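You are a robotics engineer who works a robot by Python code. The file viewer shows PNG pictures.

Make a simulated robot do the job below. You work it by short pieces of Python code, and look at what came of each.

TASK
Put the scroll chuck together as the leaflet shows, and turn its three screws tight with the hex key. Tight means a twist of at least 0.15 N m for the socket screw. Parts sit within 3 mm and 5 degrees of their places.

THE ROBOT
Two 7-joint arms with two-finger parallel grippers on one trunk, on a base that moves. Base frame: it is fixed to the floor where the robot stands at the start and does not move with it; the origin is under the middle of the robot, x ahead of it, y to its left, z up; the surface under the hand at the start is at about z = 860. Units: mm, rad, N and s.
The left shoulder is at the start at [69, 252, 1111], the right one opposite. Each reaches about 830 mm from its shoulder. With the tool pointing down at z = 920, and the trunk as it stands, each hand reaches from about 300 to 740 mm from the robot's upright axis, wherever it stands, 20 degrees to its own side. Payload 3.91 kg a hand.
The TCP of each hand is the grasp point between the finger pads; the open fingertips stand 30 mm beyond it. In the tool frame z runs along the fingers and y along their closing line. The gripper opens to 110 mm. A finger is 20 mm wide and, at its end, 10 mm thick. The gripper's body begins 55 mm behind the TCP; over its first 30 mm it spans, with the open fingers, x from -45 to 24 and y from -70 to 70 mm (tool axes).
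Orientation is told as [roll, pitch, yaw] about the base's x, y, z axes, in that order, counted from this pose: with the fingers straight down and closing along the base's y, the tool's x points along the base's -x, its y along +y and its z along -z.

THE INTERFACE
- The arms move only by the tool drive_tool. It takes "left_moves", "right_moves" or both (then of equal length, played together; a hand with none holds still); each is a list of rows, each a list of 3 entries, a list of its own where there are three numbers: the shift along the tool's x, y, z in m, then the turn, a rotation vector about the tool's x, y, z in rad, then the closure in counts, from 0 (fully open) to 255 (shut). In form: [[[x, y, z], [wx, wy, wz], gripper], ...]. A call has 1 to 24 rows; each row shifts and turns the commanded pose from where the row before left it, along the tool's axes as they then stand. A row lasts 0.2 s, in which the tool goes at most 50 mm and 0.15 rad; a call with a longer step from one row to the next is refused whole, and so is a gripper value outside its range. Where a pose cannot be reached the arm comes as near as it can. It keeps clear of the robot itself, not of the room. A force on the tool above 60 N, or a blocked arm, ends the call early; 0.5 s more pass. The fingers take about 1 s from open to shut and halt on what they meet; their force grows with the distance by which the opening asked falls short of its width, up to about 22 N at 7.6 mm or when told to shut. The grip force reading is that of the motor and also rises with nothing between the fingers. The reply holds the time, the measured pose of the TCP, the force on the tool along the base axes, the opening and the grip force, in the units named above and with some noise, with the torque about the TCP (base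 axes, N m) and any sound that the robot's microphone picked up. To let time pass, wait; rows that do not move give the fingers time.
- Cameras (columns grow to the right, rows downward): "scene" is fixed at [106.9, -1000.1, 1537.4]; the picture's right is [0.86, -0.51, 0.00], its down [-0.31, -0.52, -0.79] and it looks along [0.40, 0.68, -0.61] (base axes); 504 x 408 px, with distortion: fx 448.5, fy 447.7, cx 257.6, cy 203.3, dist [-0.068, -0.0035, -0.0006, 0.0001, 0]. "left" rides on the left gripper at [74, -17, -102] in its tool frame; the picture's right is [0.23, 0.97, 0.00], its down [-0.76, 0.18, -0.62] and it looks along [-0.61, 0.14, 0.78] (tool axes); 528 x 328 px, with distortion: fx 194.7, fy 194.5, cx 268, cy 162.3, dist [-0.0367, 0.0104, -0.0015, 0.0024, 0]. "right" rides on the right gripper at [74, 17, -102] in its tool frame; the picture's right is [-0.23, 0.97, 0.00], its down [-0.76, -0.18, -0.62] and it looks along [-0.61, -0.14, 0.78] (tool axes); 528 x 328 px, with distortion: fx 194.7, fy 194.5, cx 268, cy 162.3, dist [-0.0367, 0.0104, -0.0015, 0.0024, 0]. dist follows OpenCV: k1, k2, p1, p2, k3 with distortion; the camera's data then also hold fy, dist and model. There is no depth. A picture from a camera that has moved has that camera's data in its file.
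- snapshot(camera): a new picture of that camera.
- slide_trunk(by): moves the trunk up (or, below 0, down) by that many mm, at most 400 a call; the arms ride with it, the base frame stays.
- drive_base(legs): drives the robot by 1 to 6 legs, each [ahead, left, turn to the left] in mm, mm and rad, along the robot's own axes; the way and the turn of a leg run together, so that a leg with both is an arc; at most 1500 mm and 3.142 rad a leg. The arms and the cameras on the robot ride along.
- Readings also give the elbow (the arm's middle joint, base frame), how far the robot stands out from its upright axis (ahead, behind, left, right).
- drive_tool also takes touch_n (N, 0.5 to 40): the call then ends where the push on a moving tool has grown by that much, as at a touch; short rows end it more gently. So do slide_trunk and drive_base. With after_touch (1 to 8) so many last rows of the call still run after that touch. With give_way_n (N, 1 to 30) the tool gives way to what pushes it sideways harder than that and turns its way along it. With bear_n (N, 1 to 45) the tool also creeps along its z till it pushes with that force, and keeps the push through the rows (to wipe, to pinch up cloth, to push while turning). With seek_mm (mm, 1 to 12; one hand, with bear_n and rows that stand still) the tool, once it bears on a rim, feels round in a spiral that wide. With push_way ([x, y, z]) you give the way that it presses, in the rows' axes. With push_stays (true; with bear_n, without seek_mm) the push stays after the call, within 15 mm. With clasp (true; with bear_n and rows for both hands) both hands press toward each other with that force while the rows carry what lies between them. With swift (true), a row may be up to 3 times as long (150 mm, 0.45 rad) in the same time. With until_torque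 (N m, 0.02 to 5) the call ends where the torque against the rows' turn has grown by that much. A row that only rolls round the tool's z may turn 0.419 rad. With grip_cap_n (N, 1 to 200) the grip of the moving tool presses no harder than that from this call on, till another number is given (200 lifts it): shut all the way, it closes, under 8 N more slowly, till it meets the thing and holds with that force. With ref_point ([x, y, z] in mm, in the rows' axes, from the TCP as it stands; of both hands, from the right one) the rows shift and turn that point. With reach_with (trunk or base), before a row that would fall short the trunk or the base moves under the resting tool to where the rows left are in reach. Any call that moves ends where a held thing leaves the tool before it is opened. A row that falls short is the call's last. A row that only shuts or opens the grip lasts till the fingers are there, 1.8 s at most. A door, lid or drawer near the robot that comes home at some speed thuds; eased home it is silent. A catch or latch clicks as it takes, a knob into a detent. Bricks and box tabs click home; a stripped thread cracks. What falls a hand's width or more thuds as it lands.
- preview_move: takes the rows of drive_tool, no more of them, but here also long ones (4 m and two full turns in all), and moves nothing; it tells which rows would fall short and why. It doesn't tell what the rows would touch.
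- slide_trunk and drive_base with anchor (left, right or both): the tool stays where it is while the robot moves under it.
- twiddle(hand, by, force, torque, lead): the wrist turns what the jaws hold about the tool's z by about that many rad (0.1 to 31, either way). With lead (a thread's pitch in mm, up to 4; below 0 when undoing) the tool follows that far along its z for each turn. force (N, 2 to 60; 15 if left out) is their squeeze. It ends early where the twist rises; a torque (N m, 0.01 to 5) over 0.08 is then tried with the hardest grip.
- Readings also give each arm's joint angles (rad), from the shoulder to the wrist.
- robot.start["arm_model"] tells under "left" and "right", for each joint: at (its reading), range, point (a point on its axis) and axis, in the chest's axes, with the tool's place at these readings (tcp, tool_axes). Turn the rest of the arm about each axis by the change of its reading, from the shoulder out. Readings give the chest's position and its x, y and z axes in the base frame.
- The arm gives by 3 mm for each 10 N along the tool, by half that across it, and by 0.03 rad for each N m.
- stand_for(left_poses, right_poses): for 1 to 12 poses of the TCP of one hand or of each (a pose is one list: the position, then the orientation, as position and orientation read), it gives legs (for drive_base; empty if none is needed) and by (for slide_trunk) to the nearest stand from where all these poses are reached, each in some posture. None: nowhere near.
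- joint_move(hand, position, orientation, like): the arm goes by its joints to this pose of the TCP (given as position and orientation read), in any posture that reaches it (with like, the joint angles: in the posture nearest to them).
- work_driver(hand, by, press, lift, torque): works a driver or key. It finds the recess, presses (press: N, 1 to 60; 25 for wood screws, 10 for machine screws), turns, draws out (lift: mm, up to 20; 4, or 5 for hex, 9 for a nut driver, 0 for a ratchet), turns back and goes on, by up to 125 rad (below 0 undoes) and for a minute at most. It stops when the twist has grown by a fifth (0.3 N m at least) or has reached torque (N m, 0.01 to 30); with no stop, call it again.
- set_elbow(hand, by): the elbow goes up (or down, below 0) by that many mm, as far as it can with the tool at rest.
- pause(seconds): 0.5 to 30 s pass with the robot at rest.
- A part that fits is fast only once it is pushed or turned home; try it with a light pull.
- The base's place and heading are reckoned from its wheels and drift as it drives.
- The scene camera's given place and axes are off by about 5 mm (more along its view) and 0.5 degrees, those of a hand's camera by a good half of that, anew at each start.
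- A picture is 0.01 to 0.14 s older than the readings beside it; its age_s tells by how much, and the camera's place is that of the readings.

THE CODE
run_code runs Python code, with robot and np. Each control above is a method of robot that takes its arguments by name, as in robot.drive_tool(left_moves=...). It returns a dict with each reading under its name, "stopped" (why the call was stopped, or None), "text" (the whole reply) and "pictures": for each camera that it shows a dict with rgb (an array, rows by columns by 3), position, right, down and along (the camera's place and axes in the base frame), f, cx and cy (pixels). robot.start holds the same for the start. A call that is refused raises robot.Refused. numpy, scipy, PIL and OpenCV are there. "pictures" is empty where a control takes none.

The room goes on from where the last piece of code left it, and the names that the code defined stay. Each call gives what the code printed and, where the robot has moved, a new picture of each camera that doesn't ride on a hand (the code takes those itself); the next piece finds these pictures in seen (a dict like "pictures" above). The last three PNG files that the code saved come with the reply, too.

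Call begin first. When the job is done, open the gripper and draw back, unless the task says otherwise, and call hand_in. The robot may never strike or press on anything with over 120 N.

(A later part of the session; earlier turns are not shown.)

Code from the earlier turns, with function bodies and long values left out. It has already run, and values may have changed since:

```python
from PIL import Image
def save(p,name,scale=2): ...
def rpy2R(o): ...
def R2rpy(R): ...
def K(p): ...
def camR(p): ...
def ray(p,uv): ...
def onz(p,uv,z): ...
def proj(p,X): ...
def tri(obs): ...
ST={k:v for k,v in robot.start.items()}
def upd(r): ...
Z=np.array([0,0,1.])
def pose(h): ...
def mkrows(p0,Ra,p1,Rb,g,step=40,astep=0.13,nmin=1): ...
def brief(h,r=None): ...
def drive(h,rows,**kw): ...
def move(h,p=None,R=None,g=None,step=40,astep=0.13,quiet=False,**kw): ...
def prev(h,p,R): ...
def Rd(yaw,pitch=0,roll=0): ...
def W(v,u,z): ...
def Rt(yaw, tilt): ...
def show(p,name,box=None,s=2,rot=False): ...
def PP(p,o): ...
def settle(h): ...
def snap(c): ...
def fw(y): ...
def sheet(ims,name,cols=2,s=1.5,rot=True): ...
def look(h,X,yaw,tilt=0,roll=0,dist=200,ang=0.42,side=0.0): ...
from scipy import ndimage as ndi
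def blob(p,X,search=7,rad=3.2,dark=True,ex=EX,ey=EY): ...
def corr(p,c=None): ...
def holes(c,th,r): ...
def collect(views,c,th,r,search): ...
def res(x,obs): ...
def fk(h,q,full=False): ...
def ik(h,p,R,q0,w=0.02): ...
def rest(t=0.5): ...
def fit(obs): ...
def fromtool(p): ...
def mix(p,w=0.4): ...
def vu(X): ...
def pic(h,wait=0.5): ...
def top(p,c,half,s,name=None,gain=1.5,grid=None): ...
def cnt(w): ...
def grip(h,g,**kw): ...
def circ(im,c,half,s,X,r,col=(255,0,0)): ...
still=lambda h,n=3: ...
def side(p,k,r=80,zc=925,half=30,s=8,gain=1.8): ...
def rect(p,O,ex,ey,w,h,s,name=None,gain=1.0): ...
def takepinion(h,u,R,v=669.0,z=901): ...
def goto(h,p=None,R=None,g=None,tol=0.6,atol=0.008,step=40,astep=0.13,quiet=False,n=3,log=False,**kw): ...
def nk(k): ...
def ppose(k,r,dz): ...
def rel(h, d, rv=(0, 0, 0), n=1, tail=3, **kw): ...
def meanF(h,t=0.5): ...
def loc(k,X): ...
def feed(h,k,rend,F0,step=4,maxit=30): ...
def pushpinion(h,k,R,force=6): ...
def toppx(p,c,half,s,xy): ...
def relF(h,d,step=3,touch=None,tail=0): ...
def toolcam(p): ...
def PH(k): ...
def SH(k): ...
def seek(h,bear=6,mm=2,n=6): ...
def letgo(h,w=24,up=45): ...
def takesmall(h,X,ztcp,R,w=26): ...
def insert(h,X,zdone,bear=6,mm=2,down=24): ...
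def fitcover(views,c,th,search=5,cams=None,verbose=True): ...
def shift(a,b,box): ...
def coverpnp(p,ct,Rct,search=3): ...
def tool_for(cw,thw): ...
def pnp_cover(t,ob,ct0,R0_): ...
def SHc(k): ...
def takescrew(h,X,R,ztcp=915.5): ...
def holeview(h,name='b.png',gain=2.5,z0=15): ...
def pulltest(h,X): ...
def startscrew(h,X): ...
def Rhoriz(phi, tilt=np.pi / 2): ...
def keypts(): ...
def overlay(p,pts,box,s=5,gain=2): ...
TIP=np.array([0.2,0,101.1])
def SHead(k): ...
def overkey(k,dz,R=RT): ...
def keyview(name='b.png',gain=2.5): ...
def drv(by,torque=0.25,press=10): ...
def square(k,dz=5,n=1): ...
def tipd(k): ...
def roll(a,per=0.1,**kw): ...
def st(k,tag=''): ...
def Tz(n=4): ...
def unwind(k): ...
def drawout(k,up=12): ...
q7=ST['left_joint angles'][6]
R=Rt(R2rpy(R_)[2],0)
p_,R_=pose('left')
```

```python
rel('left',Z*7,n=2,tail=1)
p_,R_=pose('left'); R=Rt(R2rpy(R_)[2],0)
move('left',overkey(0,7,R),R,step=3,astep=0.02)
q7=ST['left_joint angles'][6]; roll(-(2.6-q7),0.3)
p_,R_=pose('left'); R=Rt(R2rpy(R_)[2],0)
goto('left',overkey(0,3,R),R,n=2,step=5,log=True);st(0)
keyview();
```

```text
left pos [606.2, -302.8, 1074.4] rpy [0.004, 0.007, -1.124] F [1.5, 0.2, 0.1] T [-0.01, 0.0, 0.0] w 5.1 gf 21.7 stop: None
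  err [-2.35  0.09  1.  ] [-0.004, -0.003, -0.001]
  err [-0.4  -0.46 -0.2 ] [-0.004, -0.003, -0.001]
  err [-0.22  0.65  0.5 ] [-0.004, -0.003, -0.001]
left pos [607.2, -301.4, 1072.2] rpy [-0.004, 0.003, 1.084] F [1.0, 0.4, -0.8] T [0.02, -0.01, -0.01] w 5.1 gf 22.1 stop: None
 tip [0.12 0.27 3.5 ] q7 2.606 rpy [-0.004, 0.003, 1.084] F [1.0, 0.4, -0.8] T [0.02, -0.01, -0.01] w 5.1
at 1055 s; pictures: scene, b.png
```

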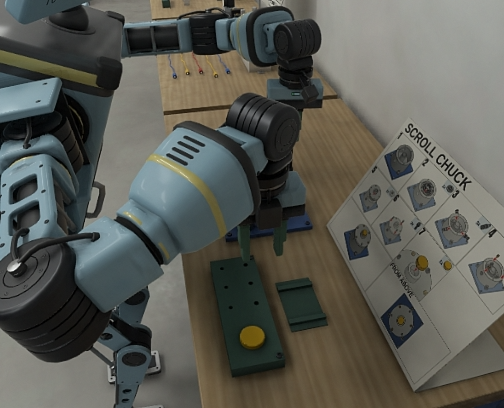

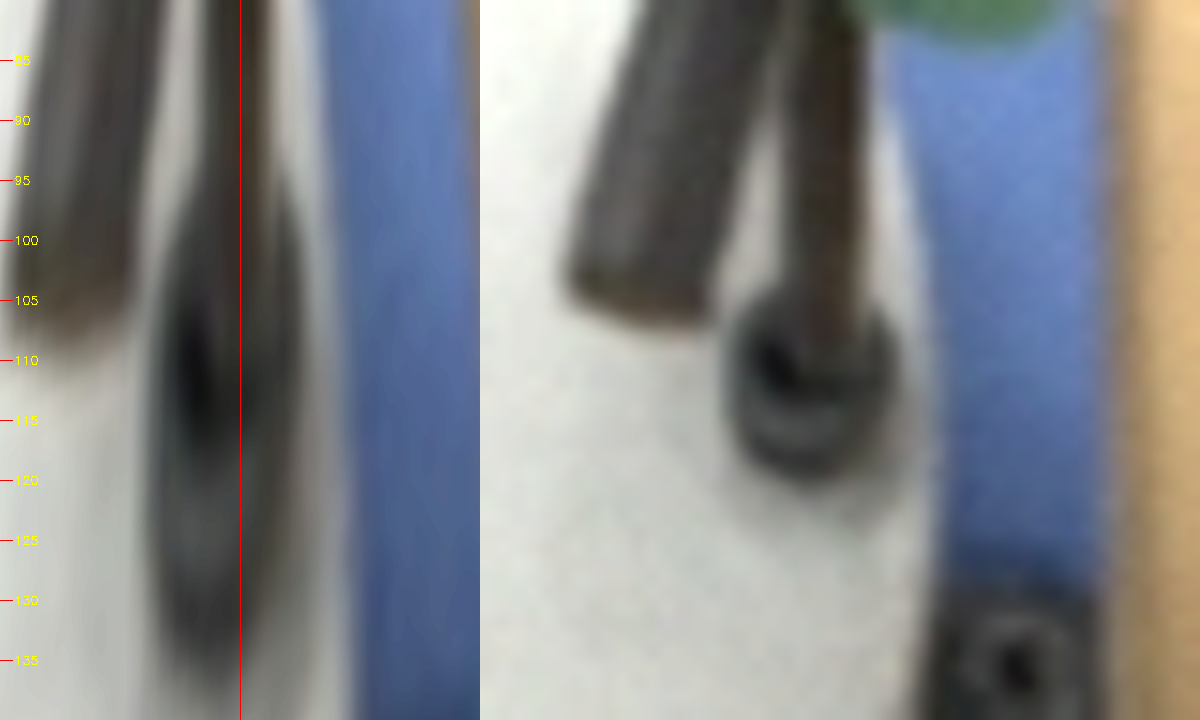

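```python
def engage(k,dxy=(0,0),zin=-2.2,tries=4):
    p_,R_=pose('left')
    rel('left',R_@np.array([dxy[0],dxy[1],0]),tail=1)
    drive('left',still('left',8),bear_n=4); st(k,'bear')
    for i in range(tries):
        if tipd(k)[2]<zin: return True
        r=roll(0.3,0.06,bear_n=5); st(k,'roll')
    return tipd(k)[2]<zin
ok=engage(0,(0.7,1.1));print(ok)
keyview();
```

```text
bear tip [-1.16  0.66  2.  ] q7 2.611 rpy [-0.005, 0.003, 1.084] F [-0.5, -0.1, 4.7] T [-0.02, 0.0, 0.03] w 5.1 
roll tip [-0.34 -0.52  0.  ] q7 2.309 rpy [0.0, -0.004, 0.789] F [0.8, 0.2, 3.9] T [0.05, -0.09, 0.02] w 5.1 
roll tip [-0.83 -0.38  0.3 ] q7 2.014 rpy [-0.006, 0.001, 0.49] F [-0.4, -1.8, 4.1] T [-0.03, -0.04, -0.01] w 5.1 
roll tip [0.64 1.22 1.1 ] q7 1.709 rpy [0.0, -0.003, 0.189] F [1.1, -0.6, 4.3] T [-0.01, -0.01, 0.04] w 5.1 
roll tip [0.35 1.46 1.  ] q7 1.405 rpy [-0.001, 0.001, -0.115] F [0.1, -0.1, 3.7] T [-0.03, -0.1, 0.0] w 5.1 
False
at 1063 s; pictures: scene, b.png
```

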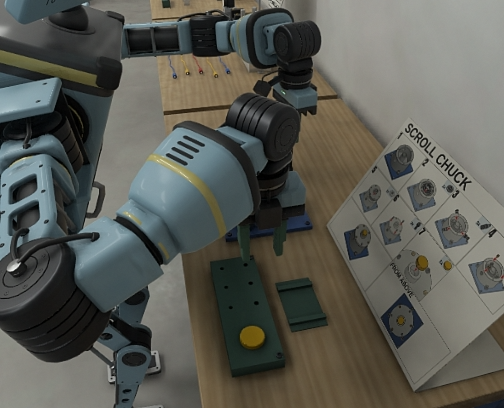

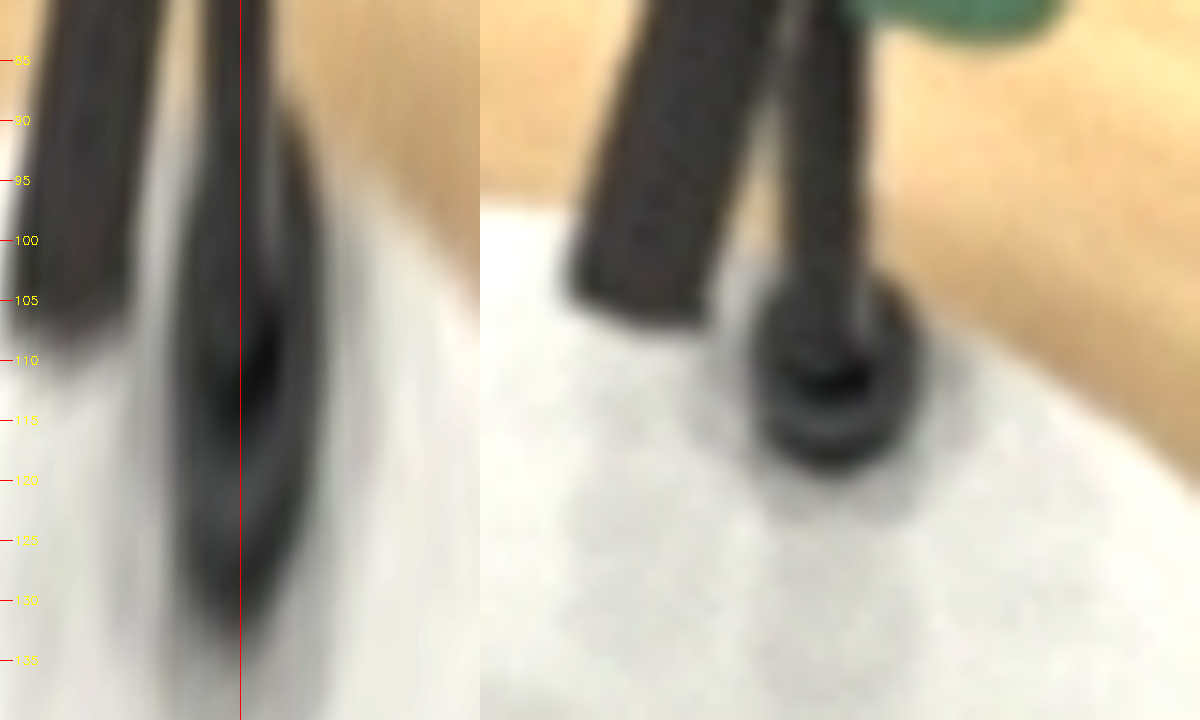

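```python
def headoff(p=None,gap=0.0):
    if p is None: p=pic('left')
    t=toolcam(p); q=proj(t,[0,0,105.])[0].astype(int)
    g=np.array(Image.fromarray(p['rgb']).crop((q[0]-24,q[1]-24,q[0]+24,q[1]+24)).resize((720,720),Image.BICUBIC).rotate(180)).astype(float).mean(2)
    g=ndi.gaussian_filter(g,5)
    gx=ndi.gaussian_filter(g,3,order=(0,1));gy=ndi.gaussian_filter(g,3,order=(1,0))
    # template: lower part of the head's outline
    an=np.linspace(-0.1,np.pi+0.1,40); best=(-1,0,0)
    for cx in range(300,392,1):
        for by in range(410,520,2):
            xs=(cx+86*np.cos(an)-10*np.sin(an)).astype(int); ys=(by-108+108*np.sin(an)).astype(int)
            s=np.clip(gx[ys,xs]*np.cos(an)+gy[ys,xs]*np.sin(an),-1,1.2).sum()
            if s>best[0]: best=(s,cx,by)
    return np.array([(best[2]-(459+4.6*gap))/12.8,-(best[1]+480-825)/13.5]),best
print(headoff())
def wiggle(a=1.1,rad=0.6,n=22,bear=4.5):
    rows=[];prevw=np.zeros(2);th=0
    for i in range(n):
        rr=rad*min(1,(i+1)/2,(n-1-i)/2); w=rr*np.array([np.cos(i*1.05),np.sin(i*1.05)]); d=w-prevw;prevw=w
        c,s=np.cos(th),np.sin(th); rows.append([[float((c*d[0]+s*d[1])/1000),float((-s*d[0]+c*d[1])/1000),0],[0,0,a/n],255]); th+=a/n
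    return drive('left',rows,bear_n=bear,until_torque=0.12)
def engage(k,zin,tries=3):
    for i in range(tries):
        for j in range(2):
            o,b=headoff(gap=max(0,tipd(k)[2]-(zin+2.5))); print('  off',o,b)
            if np.linalg.norm(o)<0.6: break
            o=np.clip(o,-2,2); p_,R_=pose('left'); rel('left',R_@np.array([o[0]*.8,o[1]*.8,0]),tail=1)
        r=wiggle(); st(k,'wiggle')
        if tipd(k)[2]<zin: return True
    return False
ok=engage(0,-2.0,2);print(ok)
keyview();
```

```text
(array([ 1.8 , -0.89]), (np.float64(46.41451459886136), 357, 482))
  off [ 1.62 -0.96] (np.float64(46.80752760498497), 358, 482)
  off [ 1.17 -0.89] (np.float64(46.40979329045338), 357, 474)
wiggle tip [-1.36  0.85 -0.9 ] q7 0.316 rpy [0.008, 0.003, -1.213] F [1.0, 0.7, 3.7] T [0.16, -0.13, -0.03] w 5.1 
  off [-0.86  0.15] (np.float64(41.929455125577874), 343, 448)
  off [-0.23  0.44] (np.float64(42.82309410143259), 339, 456)
wiggle tip [-0.68 -1.3  -4.3 ] q7 -0.789 rpy [0.001, 0.007, -2.314] F [1.2, 2.2, 4.9] T [0.14, -0.08, 0.05] w 5.1 
True
at 1077 s; pictures: scene, b.png
```

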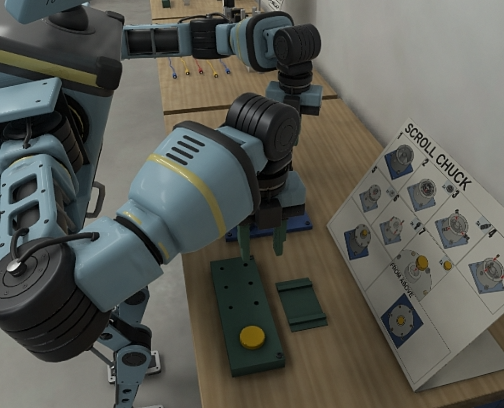

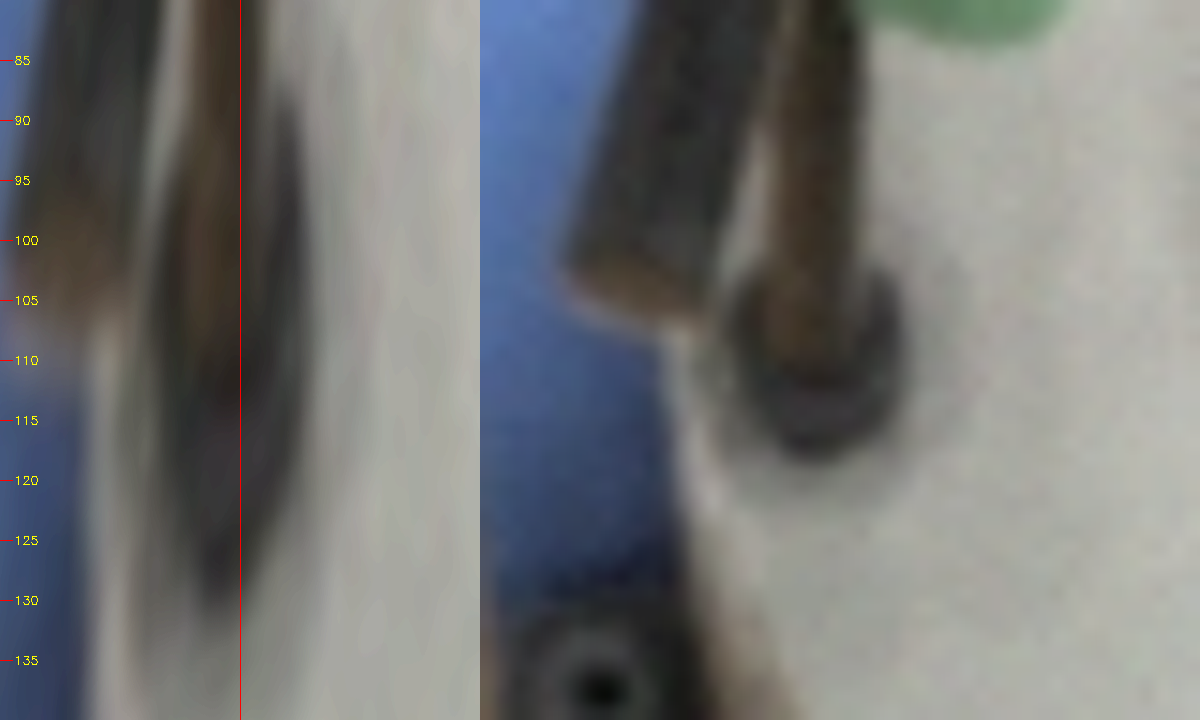

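```python
def ease():
    F=meanF('left'); f=np.array([F[0],F[1],0])
    if np.linalg.norm(f)>1.2: rel('left',np.clip(f*0.3,-1,1),tail=0)
def turn(k):
    while True:
        q7=ST['left_joint angles'][6]; T=ST['left_torque'][2]
        room=q7+2.75
        if room<0.12: return False
        a=min(room,0.6 if T<0.07 else (0.2 if T<0.16 else 0.1))
        r=roll(a,0.12 if T<0.07 else 0.05,bear_n=4,until_torque=0.1); st(k,'turn')
        if ST['left_torque'][2]>0.17 or ST['left_gripper_width']>5.9:
            t=Tz(3); print('   held',t)
            if t>0.2 or ST['left_gripper_width']>6.3: return True
        ease()
done=turn(0);print(done)
```

```text
turn tip [-1.06 -1.2  -4.4 ] q7 -1.389 rpy [-0.006, -0.001, -2.909] F [-0.3, 1.4, 3.1] T [0.18, -0.02, 0.01] w 5.1 
turn tip [-1.7  -0.95 -4.5 ] q7 -1.993 rpy [-0.008, -0.007, 2.772] F [-0.2, 2.7, 1.8] T [0.23, 0.06, 0.02] w 5.1 
turn tip [-3.46  0.22 -4.7 ] q7 -2.588 rpy [-0.008, -0.007, 2.169] F [0.0, 3.0, 2.6] T [0.24, -0.06, 0.03] w 5.1 
turn tip [-3.05  0.12 -4.7 ] q7 -2.749 rpy [-0.006, -0.002, 2.006] F [1.0, 1.7, 1.9] T [0.13, -0.16, 0.0] w 5.1 
False
at 1085 s; pictures: scene
```

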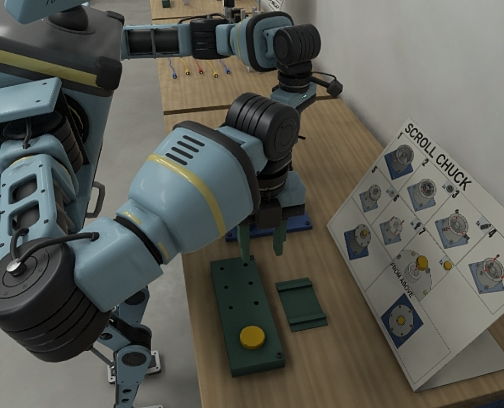

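```python
p=keyview('a.png');print(headoff(p,gap=-4.2))
zin=tipd(0)[2]+2.0
def rewind(k):
    global zin
    zin=tipd(k)[2]+2.0
    roll(-0.04,0.04)
    r=relF('left',Z*7,step=1.4,touch=10)
    if r['stopped']: st(k,'stuck'); return False
    roll(-5.236+0.04-0.1,0.35); settle('left'); st(k,'wound'); return True
rewind(0)
p=keyview('b.png');print(headoff(p,gap=2.8))
```

```text
(array([ 1.74, -0.96]), (np.float64(43.009919217191836), 358, 462))
wound tip [-1.56 -1.49  0.  ] q7 2.59 rpy [0.0, -0.004, 1.061] F [0.6, 0.0, -0.5] T [0.03, -0.01, 0.02] w 5.1 
(array([-0.15, -1.26]), (np.float64(37.94280436469288), 362, 470))
at 1093 s; pictures: scene, a.png, b.png
```

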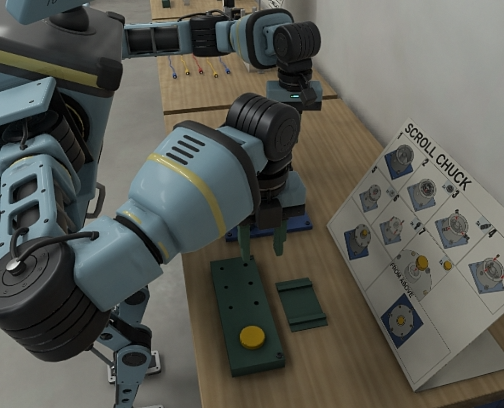

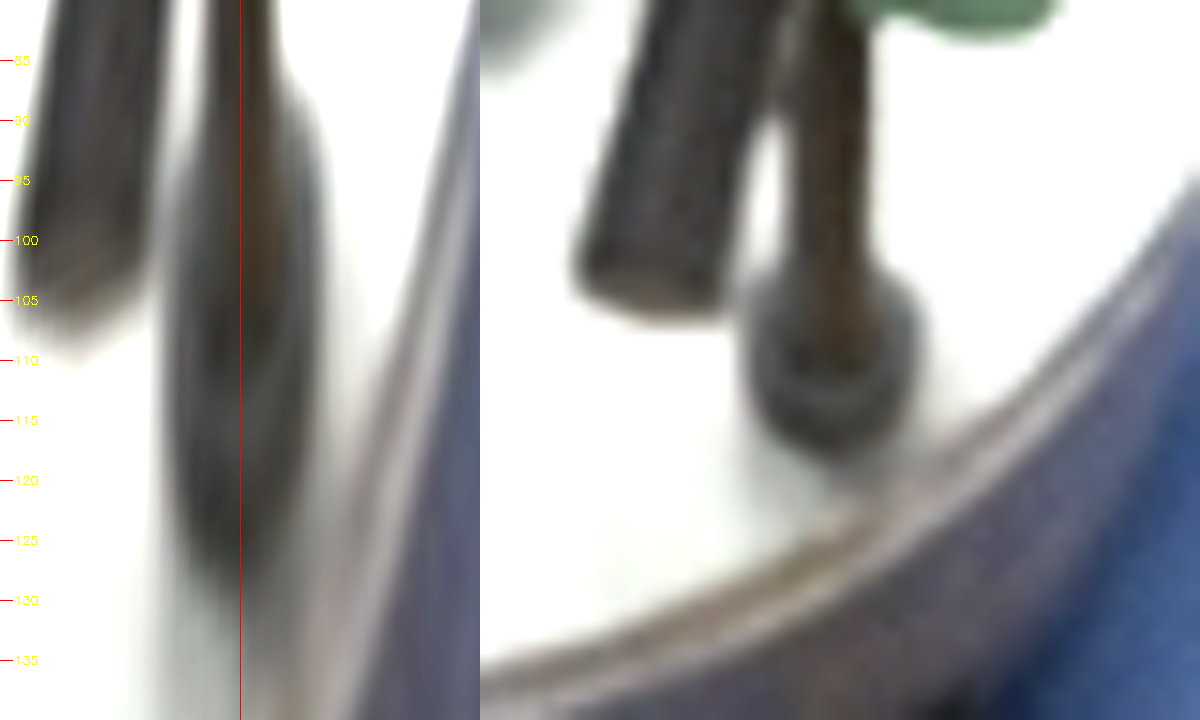

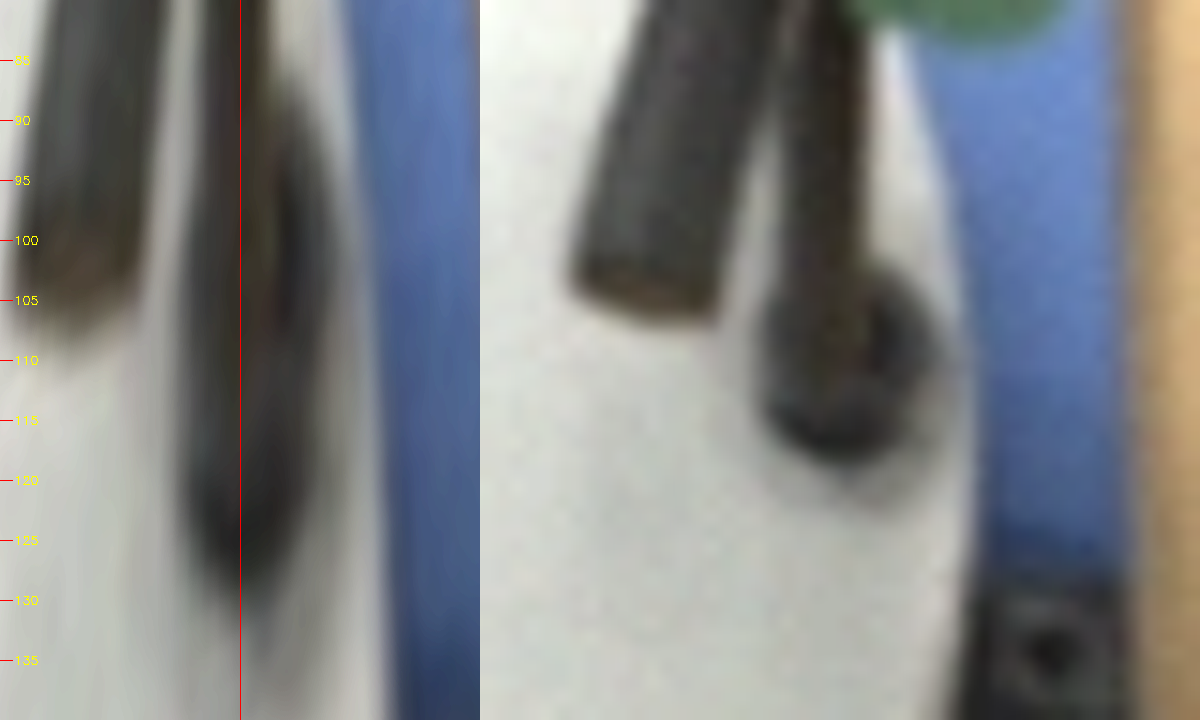

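```python
XREF=np.array([1.0,0.0])
def engage(k,zin,tries=3):
    for i in range(tries):
        for j in range(3):
            o,b=headoff(gap=max(0,tipd(k)[2]-(zin+2.2))); o=o-XREF; print('  off',o,round(b[0]))
            if np.linalg.norm(o)<0.6: break
            o=np.clip(o,-2,2); p_,R_=pose('left'); rel('left',R_@np.array([o[0]*.8,o[1]*.8,0]),tail=1)
        r=wiggle(); st(k,'wiggle')
        if tipd(k)[2]<zin: return True
    return False
print(zin)
ok=engage(0,zin,3);print(ok)
if ok: done=turn(0);print(done)
```

```text
-3.9997890006300167
  off [-0.79 -1.41] 39
  off [-0.99 -0.52] 42
  off [-0.13 -0.22] 40
wiggle tip [ 1.45  0.2  -0.8 ] q7 1.482 rpy [-0.006, 0.001, -0.039] F [1.0, -0.4, 4.4] T [-0.02, -0.06, 0.01] w 5.1 
  off [ 0.12 -0.44] 45
wiggle tip [-0.28 -0.45 -0.9 ] q7 0.386 rpy [0.002, -0.003, -1.136] F [0.4, -0.2, 3.0] T [-0.04, -0.06, 0.0] w 5.1 
  off [-0.31 -0.67] 43
  off [-0.31 -0.22] 45
wiggle tip [-0.17 -0.66 -1.89] q7 -0.707 rpy [0.008, 0.005, -2.235] F [1.4, -0.3, 3.5] T [-0.02, -0.07, -0.02] w 5.1 
False
at 1112 s; pictures: scene
```

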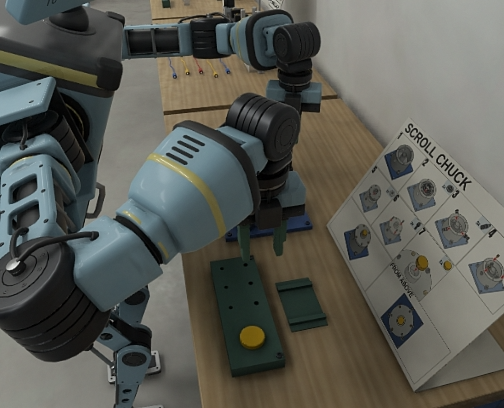

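```python
p=keyview('a.png');print(headoff(p))
for i in range(4):
    r=roll(0.3,0.03,bear_n=2.5); st(0,'roll')
    if tipd(0)[2]<-4: break
p=keyview('b.png');print(headoff(p))
```

```text
(array([ 0.08, -0.44]), (np.float64(32.308553306427996), 351, 460))
roll tip [-0.38 -0.3  -2.  ] q7 -1.014 rpy [-0.003, 0.007, -2.538] F [1.7, -1.1, 1.6] T [-0.03, -0.12, 0.02] w 5.1 
roll tip [-1.    0.16 -5.4 ] q7 -1.309 rpy [0.001, 0.001, -2.835] F [0.2, -0.6, 0.9] T [-0.05, -0.02, -0.01] w 5.1 
(array([-1.48, -0.3 ]), (np.float64(31.159125266422855), 349, 440))
at 1117 s; pictures: scene, a.png, b.png
```

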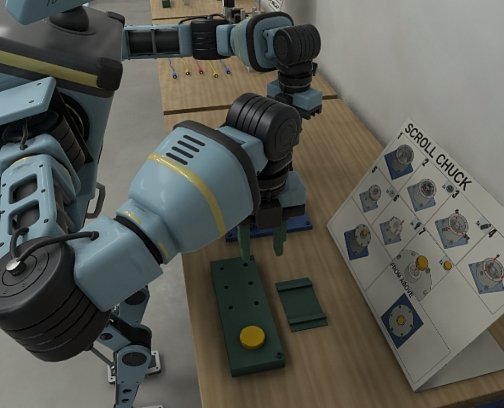

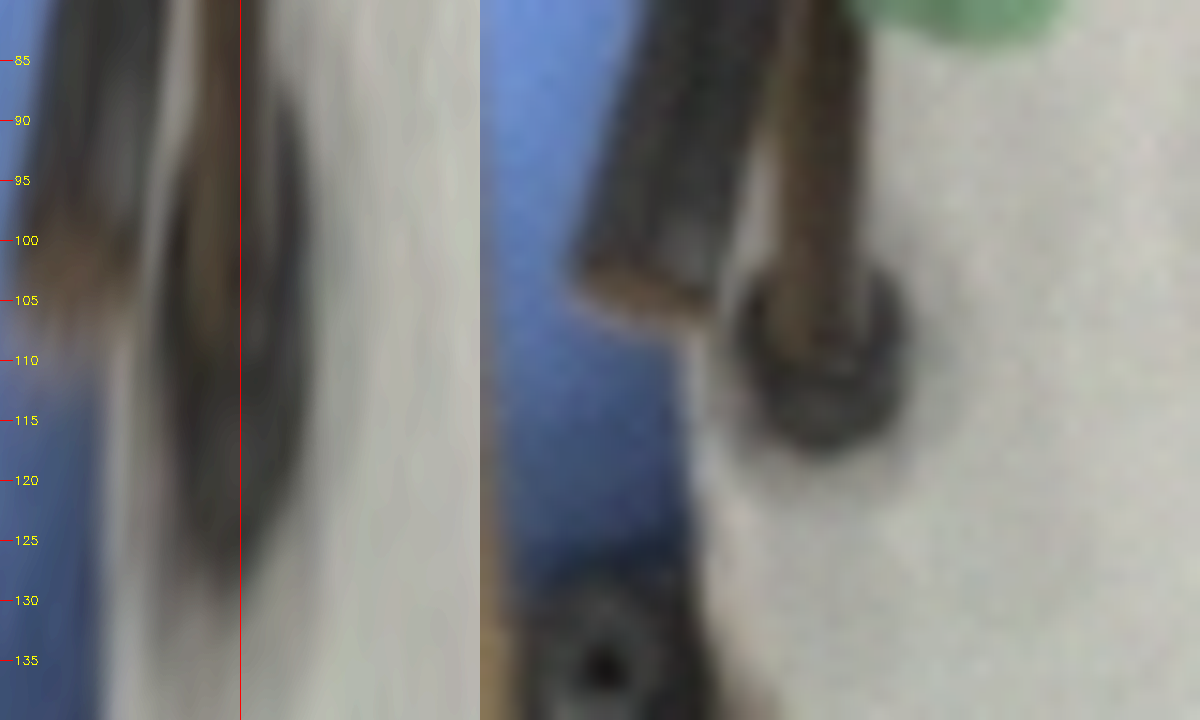

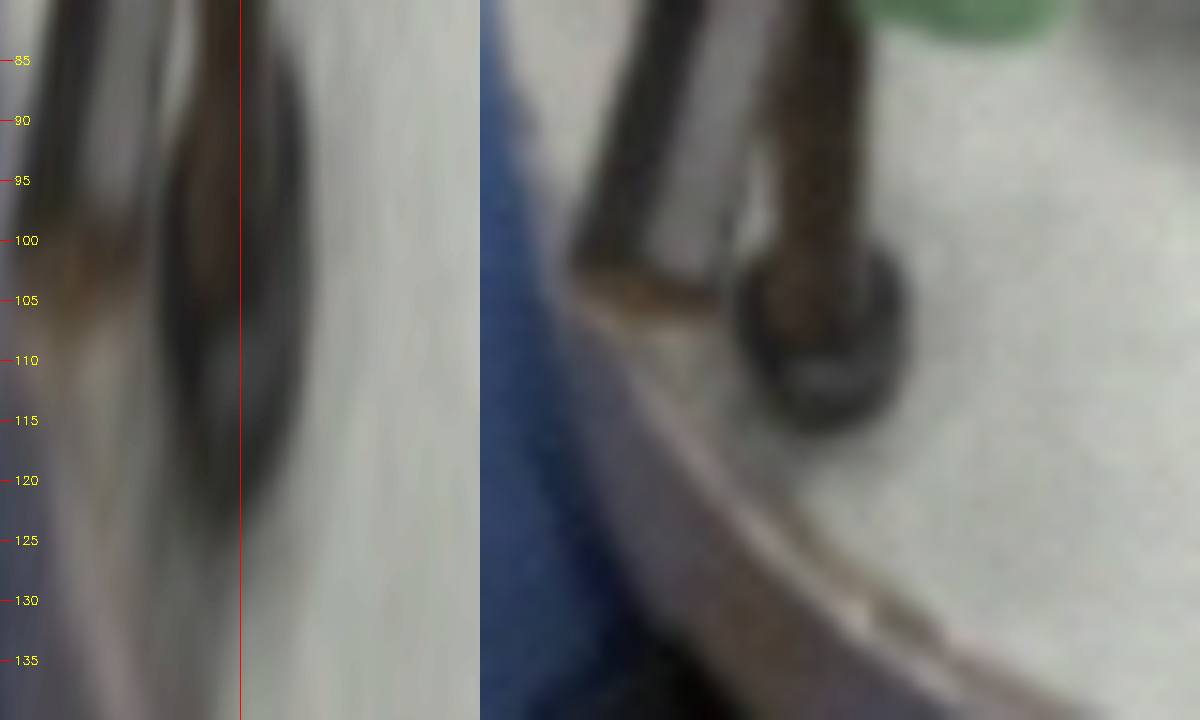

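```python
XREF=np.array([0.1,-0.25])
def engage(k,zin,tries=7):
    for i in range(tries):
        for j in range(3):
            o,b=headoff(gap=max(0,tipd(k)[2]-(zin+2.2))); o=o-XREF
            if np.linalg.norm(o)<0.55: break
            o=np.clip(o,-2,2); p_,R_=pose('left'); rel('left',R_@np.array([o[0]*.7,o[1]*.7,0]),tail=1)
        if ST['left_joint angles'][6]<-2.3: return False
        r=roll(0.4,0.035,bear_n=2.5); print('  off',o,'z',tipd(k)[2].round(1),'q7',ST['left_joint angles'][6],'Tz',ST['left_torque'][2])
        if tipd(k)[2]<zin: return True
    return False
def rewind(k):
    global zin
    zin=tipd(k)[2]+2.0
    roll(-0.04,0.04)
    r=relF('left',Z*8,step=1.4,touch=10)
    if r['stopped']: st(k,'stuck'); return False
    roll(-5.236+0.04-0.15,0.35); settle('left'); st(k,'wound'); return True
done=turn(0)
if not done and rewind(0):
    ok=engage(0,zin);print(ok,zin)
    if ok: done=turn(0)
print(done)
```

```text
turn tip [-0.7   0.02 -5.5 ] q7 -1.913 rpy [0.004, 0.003, 2.847] F [1.3, -0.3, 2.3] T [-0.09, -0.07, 0.01] w 5.1 
turn tip [-0.82 -0.03 -5.7 ] q7 -2.512 rpy [-0.002, 0.004, 2.244] F [1.1, -0.5, 5.1] T [-0.03, -0.02, -0.01] w 5.1 
turn tip [-0.81 -0.21 -5.8 ] q7 -2.744 rpy [0.0, 0.007, 2.012] F [0.0, -2.6, 4.6] T [-0.18, 0.01, -0.01] w 5.1 
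wound tip [-1.49 -0.15 -0.  ] q7 2.639 rpy [0.001, -0.003, 1.109] F [-0.6, 0.1, -0.3] T [0.04, -0.01, 0.0] w 5.1 
  off [ 0.34 -0.34] z -4.4 q7 2.248 Tz -0.01
True -3.796778016366261
turn tip [-0.3   0.12 -5.6 ] q7 1.646 rpy [-0.006, -0.006, 0.109] F [1.7, -1.4, 1.5] T [-0.13, -0.19, 0.01] w 5.1 
turn tip [ 0.22 -0.69 -7.4 ] q7 1.045 rpy [0.003, -0.003, -0.485] F [1.5, 0.6, 5.0] T [-0.05, -0.15, 0.02] w 5.1 
turn tip [-0.03 -0.43 -7.5 ] q7 0.447 rpy [0.004, 0.002, -1.086] F [0.9, -0.7, 2.9] T [-0.03, -0.04, 0.01] w 5.1 
turn tip [ 0.42 -0.09 -7.7 ] q7 -0.157 rpy [0.006, 0.006, -1.687] F [2.0, 2.0, 2.5] T [0.12, -0.14, 0.04] w 5.1 
turn tip [-0.14  0.09 -7.2 ] q7 -0.764 rpy [0.002, 0.002, -2.295] F [1.4, 0.2, 4.0] T [-0.02, -0.14, 0.01] w 5.1 
turn tip [-0.48 -0.62 -7.  ] q7 -1.368 rpy [-0.004, 0.002, -2.89] F [1.3, -0.4, 3.0] T [0.03, -0.07, 0.0] w 5.1 
turn tip [-0.7  -0.18 -7.19] q7 -1.958 rpy [-0.002, 0.01, 2.789] F [2.2, -0.6, 3.3] T [-0.07, -0.17, 0.01] w 5.1 
turn tip [-0.79 -0.66 -7.4 ] q7 -2.559 rpy [-0.004, 0.004, 2.197] F [0.4, 0.4, 3.0] T [-0.07, -0.01, 0.02] w 5.1 
turn tip [ 1.28 -0.81 -8.  ] q7 -2.756 rpy [0.003, 0.0, 2.005] F [-0.3, -0.8, 3.0] T [-0.03, 0.0, 0.0] w 5.1 
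False
at 1151 s; pictures: scene
```

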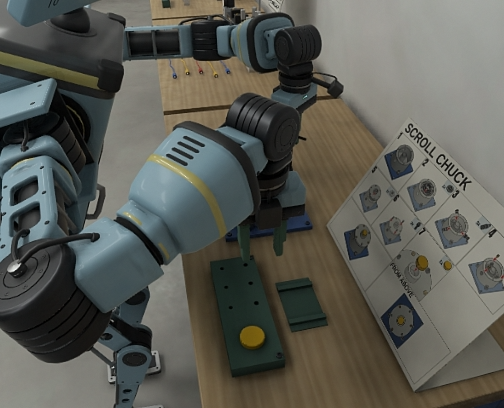

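```python
if rewind(0):
    keyview('a.png')
    ok=engage(0,zin);print(ok,zin)
    if ok: done=turn(0)
print(done)
keyview('b.png');
```

```text
wound tip [-1.16 -0.7  -2.2 ] q7 2.637 rpy [-0.004, -0.003, 1.109] F [-0.8, 0.1, -0.4] T [0.01, -0.02, -0.01] w 5.1 
  off [ 0.33 -0.42] z -5.7 q7 2.244 Tz 0.0
  off [-0.33  0.32] z -7.7 q7 1.838 Tz -0.01
True -5.999340651453622
turn tip [ 0.82  0.04 -7.9 ] q7 1.236 rpy [0.001, -0.004, -0.289] F [-0.1, -0.9, 4.1] T [-0.12, -0.02, 0.04] w 5.1 
turn tip [ 1.   -0.89 -7.2 ] q7 0.637 rpy [-0.001, -0.005, -0.886] F [-0.4, -1.1, 1.8] T [-0.15, -0.01, -0.01] w 5.1 
turn tip [ 0.46 -0.35 -7.3 ] q7 0.293 rpy [0.002, -0.004, -1.233] F [0.5, -0.3, 0.5] T [-0.04, -0.01, -0.01] w 5.1 stopped in row 4 (left hand): the torque grew by the amount asked; the commanded pose is now the measured one
turn tip [ 0.36  0.4  -7.9 ] q7 0.182 rpy [0.005, -0.006, -1.347] F [0.4, 0.5, -0.2] T [0.0, -0.02, -0.01] w 5.1 stopped in row 3 (left hand): the torque grew by the amount asked; the commanded pose is now the measured one
turn tip [ 0.48  0.82 -7.8 ] q7 0.061 rpy [0.008, -0.004, -1.469] F [0.7, -0.2, 1.0] T [0.02, -0.01, -0.01] w 5.1 stopped in row 3 (left hand): the torque grew by the amount asked; the commanded pose is now the measured one
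turn tip [ 0.33  0.89 -7.8 ] q7 -0.042 rpy [0.008, -0.003, -1.574] F [0.3, 0.6, -0.1] T [-0.04, 0.0, 0.01] w 5.2 stopped in row 3 (left hand): the torque grew by the amount asked; the commanded pose is now the measured one
turn tip [ 0.46  0.71 -7.79] q7 -0.138 rpy [0.011, -0.005, -1.669] F [-0.7, 0.7, 0.2] T [0.0, -0.03, 0.04] w 5.1 stopped in row 3 (left hand): the torque grew by the amount asked; the commanded pose is now the measured one
turn tip [ 0.62  0.88 -7.79] q7 -0.202 rpy [0.012, -0.003, -1.736] F [1.1, 0.2, 0.8] T [-0.02, -0.03, 0.01] w 5.1 stopped in row 2 (left hand): the torque grew by the amount asked; the commanded pose is now the measured one
turn tip [ 0.69  0.93 -7.89] q7 -0.248 rpy [0.013, -0.003, -1.779] F [0.0, 0.3, -0.4] T [0.02, 0.02, -0.02] w 5.2 stopped in row 2 (left hand): the torque grew by the amount asked; the commanded pose is now the measured one
turn tip [ 0.69  0.95 -7.89] q7 -0.314 rpy [0.013, -0.002, -1.844] F [-0.2, -0.2, -0.2] T [0.06, 0.03, 0.05] w 5.2 stopped in row 2 (left hand): the torque grew by the amount asked; the commanded pose is now the measured one
turn tip [ 0.79  0.15 -7.39] q7 -0.375 rpy [0.016, 0.001, -1.907] F [0.9, 0.0, -0.1] T [0.01, 0.03, 0.02] w 5.2 stopped in row 2 (left hand): the torque grew by the amount asked; the commanded pose is now the measured one
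turn tip [ 1.08  0.26 -7.48] q7 -0.412 rpy [0.019, 0.002, -1.946] F [0.0, 0.5, 0.7] T [0.01, -0.02, 0.01] w 5.2 stopped in row 2 (left hand): the torque grew by the amount asked; the commanded pose is now the measured one
turn tip [ 1.11  0.56 -7.48] q7 -0.436 rpy [0.018, 0.005, -1.969] F [1.2, -0.1, 0.0] T [-0.01, 0.01, 0.06] w 5.7 stopped in row 2 (left hand): the torque grew by the amount asked; the commanded pose is now the measured one
turn tip [ 1.31  0.41 -7.48] q7 -0.449 rpy [0.02, 0.004, -1.981] F [-0.3, 1.2, 0.2] T [0.02, 0.02, 0.09] w 5.6 stopped in row 2 (left hand): the torque grew by the amount asked; the commanded pose is now the measured one
turn tip [ 1.51  0.36 -7.47] q7 -0.461 rpy [0.022, 0.004, -1.993] F [0.0, 0.9, -0.7] T [0.03, -0.03, 0.1] w 5.7 stopped in row 2 (left hand): the torque grew by the amount asked; the commanded pose is now the measured one
turn tip [ 1.66  0.59 -7.47] q7 -0.468 rpy [0.024, 0.007, -2.001] F [0.1, -0.7, 0.2] T [-0.03, 0.01, 0.08] w 5.7 stopped in row 2 (left hand): the torque grew by the amount asked; the commanded pose is now the measured one
turn tip [ 1.61  0.86 -7.47] q7 -0.48 rpy [0.023, 0.01, -2.016] F [0.1, 0.0, -0.1] T [0.01, -0.04, 0.12] w 5.7 stopped in row 2 (left hand): the torque grew by the amount asked; the commanded pose is now the measured one
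turn tip [ 1.68  0.48 -7.46] q7 -0.489 rpy [0.025, 0.007, -2.024] F [-1.0, -0.6, -0.7] T [0.01, -0.03, 0.23] w 5.7 stopped in row 2 (left hand): the torque grew by the amount asked; the commanded pose is now the measured one
   held 0.19
turn tip [ 1.81  0.26 -7.46] q7 -0.585 rpy [0.026, 0.011, -2.117] F [-1.0, -1.9, 5.1] T [0.05, -0.11, 0.27] w 6.8 
   held 0.22
True
at 1198 s; pictures: scene, a.png, b.png
```

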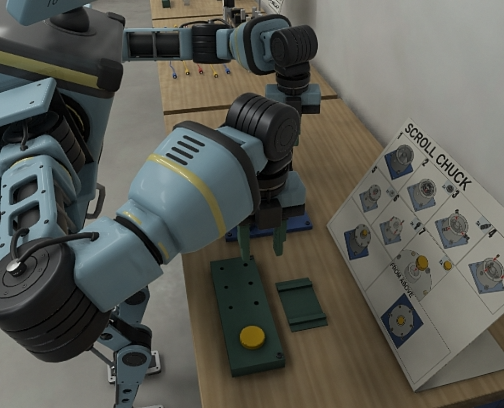

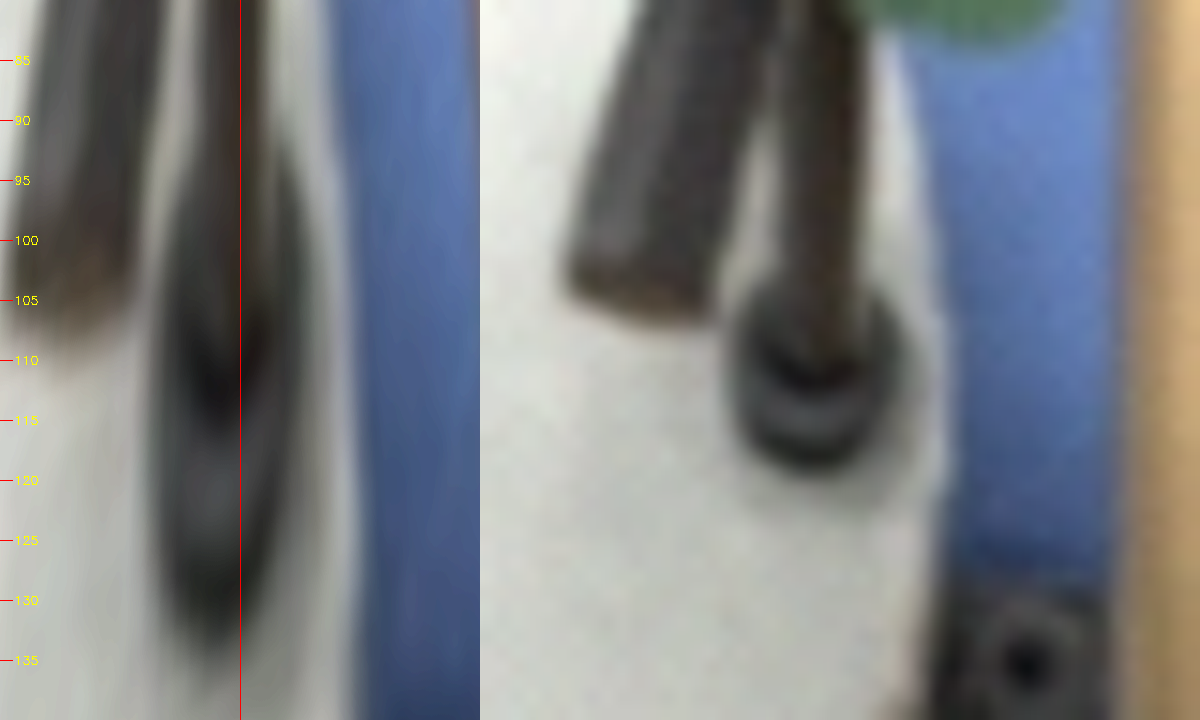

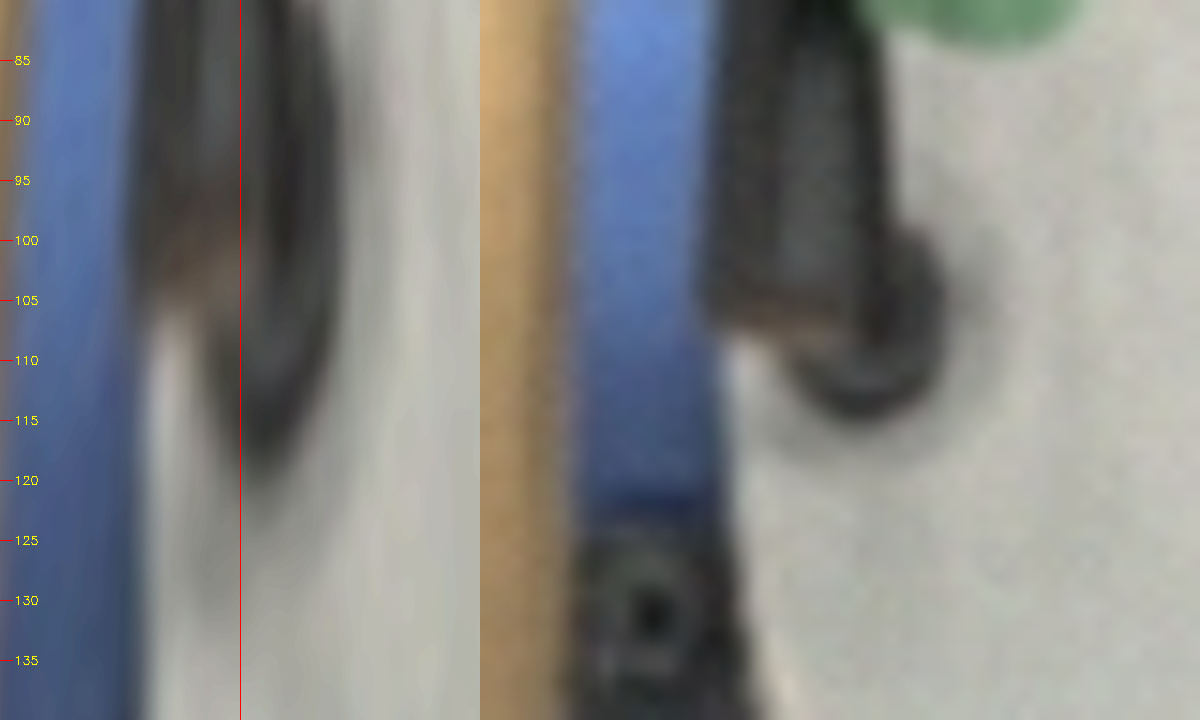

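```python
def unwind(k):
    for i in range(12):
        r=roll(-0.05,0.05); rest(0.5)
        if ST['left_torque'][2]<0.04 and ST['left_gripper_width']<5.9: break
    st(k,'relaxed')
def squaretip(k):
    p_,R_=pose('left'); R=Rt(R2rpy(R_)[2],0); tip=p_+R_@TIP
    move('left',tip-R@TIP,R,step=1,astep=0.008,quiet=True); ease(); rest(); st(k,'squared')
def retorque(k,nmax=14):
    for i in range(nmax):
        r=roll(0.06,0.02,bear_n=4); t=Tz(2); print('  q7',ST['left_joint angles'][6],'yaw',ST['left_orientation'][2],'Tz',t,'w',ST['left_gripper_width'],'F',ST['left_wrist_force'])
        if ST['left_gripper_width']>6.5 or t>0.27: break
unwind(0); squaretip(0); retorque(0)
```

```text
relaxed tip [ 0.89  0.08 -7.16] q7 -0.389 rpy [0.028, 0.005, -1.933] F [-0.4, 0.3, 4.3] T [0.04, 0.01, 0.01] w 5.6 
squared tip [ 1.28  1.16 -9.2 ] q7 -0.414 rpy [0.003, 0.001, -1.937] F [0.1, 0.3, 4.4] T [0.04, 0.01, 0.04] w 5.6 
  q7 -0.471 yaw -1.986 Tz 0.19 w 5.8 F [-2.1, 0.6, 1.3]
  q7 -0.524 yaw -2.044 Tz 0.235 w 6.1 F [-0.9, -0.6, 4.1]
  q7 -0.592 yaw -2.108 Tz 0.255 w 6.7 F [-1.6, -0.5, 4.6]
at 1210 s; pictures: scene
```

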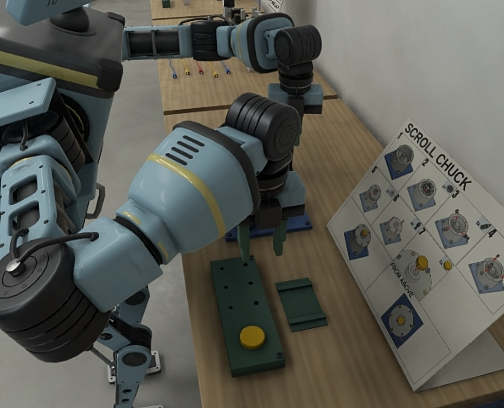

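```python
unwind(0)
drawout(0,16)
rel('left',Z*25,n=2,tail=0)
q7=ST['left_joint angles'][6]; roll(-(2.2-q7),0.3)
p_,R_=pose('left'); R=Rt(R2rpy(R_)[2],0)
r=prev('left',overkey(2,35,R),R)
move('left',overkey(2,35,R),R)
q7=ST['left_joint angles'][6]; roll(-(2.65-q7),0.3)
p_,R_=pose('left'); R=Rt(R2rpy(R_)[2],0)
goto('left',overkey(2,3,R),R,n=2,step=10,log=True);st(2);print(ST['left_joint angles'],vu(np.array(ST['right_position'])))
p=keyview();print(headoff(p,3))
```

```text
relaxed tip [ 0.87  1.98 -8.59] q7 -0.363 rpy [-0.01, 0.005, -1.869] F [-1.5, 1.5, 4.8] T [0.15, 0.13, 0.0] w 5.8 
out tip [1.13 2.04 7.4 ] q7 -0.344 rpy [0.001, 0.002, -1.856] F [-0.2, 0.9, -0.4] T [0.02, -0.05, 0.0] w 5.8 
every row is in reach
left pos [487.1, -330.6, 1101.8] rpy [-0.001, 0.0, 0.69] F [0.0, -0.1, 0.0] T [0.0, -0.02, -0.02] w 5.8 gf 21.8 stop: None
  err [1.16 1.6  2.6 ] [0.001, -0.0, 0.0]
  err [0.28 1.43 0.  ] [-0.001, 0.0, 0.0]
  err [0.28 0.07 1.1 ] [-0.001, 0.0, 0.0]
left pos [487.7, -329.4, 1072.8] rpy [-0.001, 0.0, 0.811] F [-0.2, 0.2, -0.4] T [-0.03, 0.0, 0.02] w 5.8 gf 22.0 stop: None
 tip [0.37 0.02 4.1 ] q7 2.663 rpy [-0.001, 0.0, 0.811] F [-0.2, 0.2, -0.4] T [-0.03, 0.0, 0.02] w 5.8 
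[2.119, -0.194, -1.473, 1.344, 1.703, -1.67, 2.663] [ 518.68 -452.36 1081.5 ]
(array([ 0.56, -0.37]), (np.float64(43.94620752952228), 350, 480))
at 1226 s; pictures: scene, b.png
```

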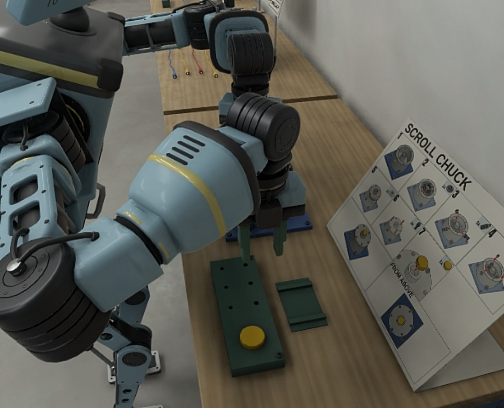

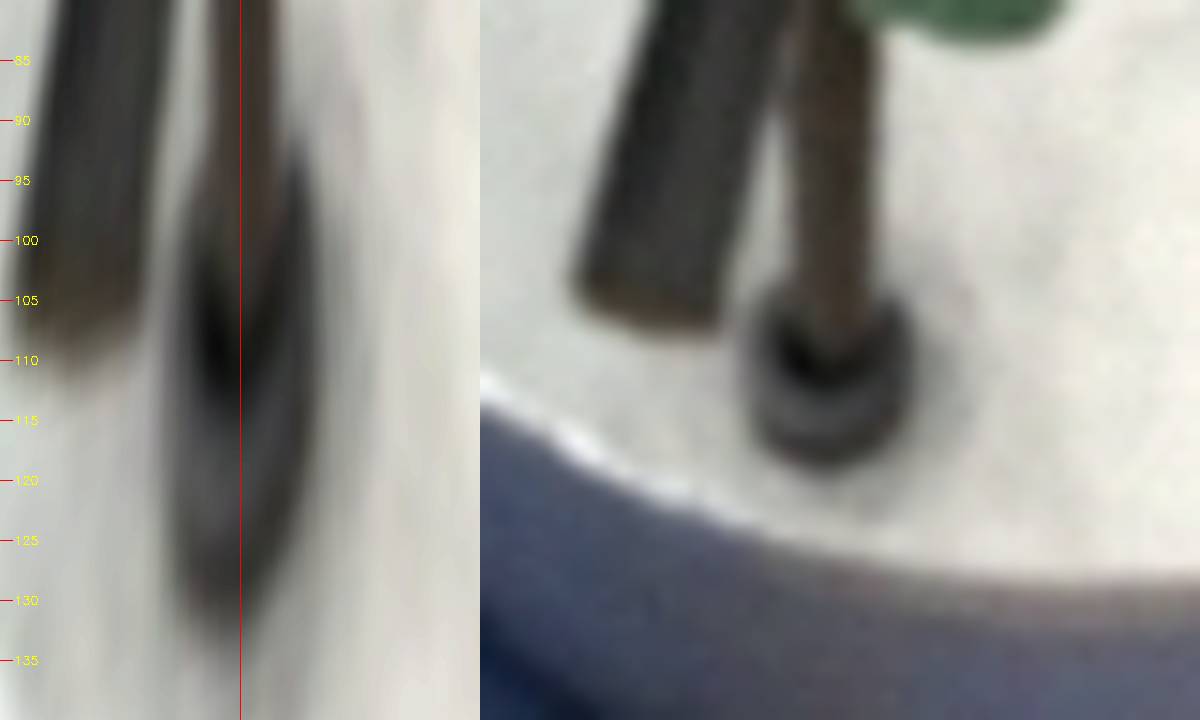

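```python
p_,R_=pose('left');rel('left',R_@np.array([1.2,0.2,0]),tail=1)
drive('left',still('left',10),bear_n=2.5); st(2,'bear')
p=keyview('a.png');print(headoff(p))
```

```text
bear tip [ 0.6  -0.74  0.6 ] q7 2.665 rpy [-0.001, 0.0, 0.811] F [-0.9, -0.8, 2.1] T [-0.01, -0.04, 0.02] w 5.8 
(array([-0.7, -0.3]), (np.float64(41.49840806488514), 349, 450))
at 1230 s; pictures: scene, a.png
```

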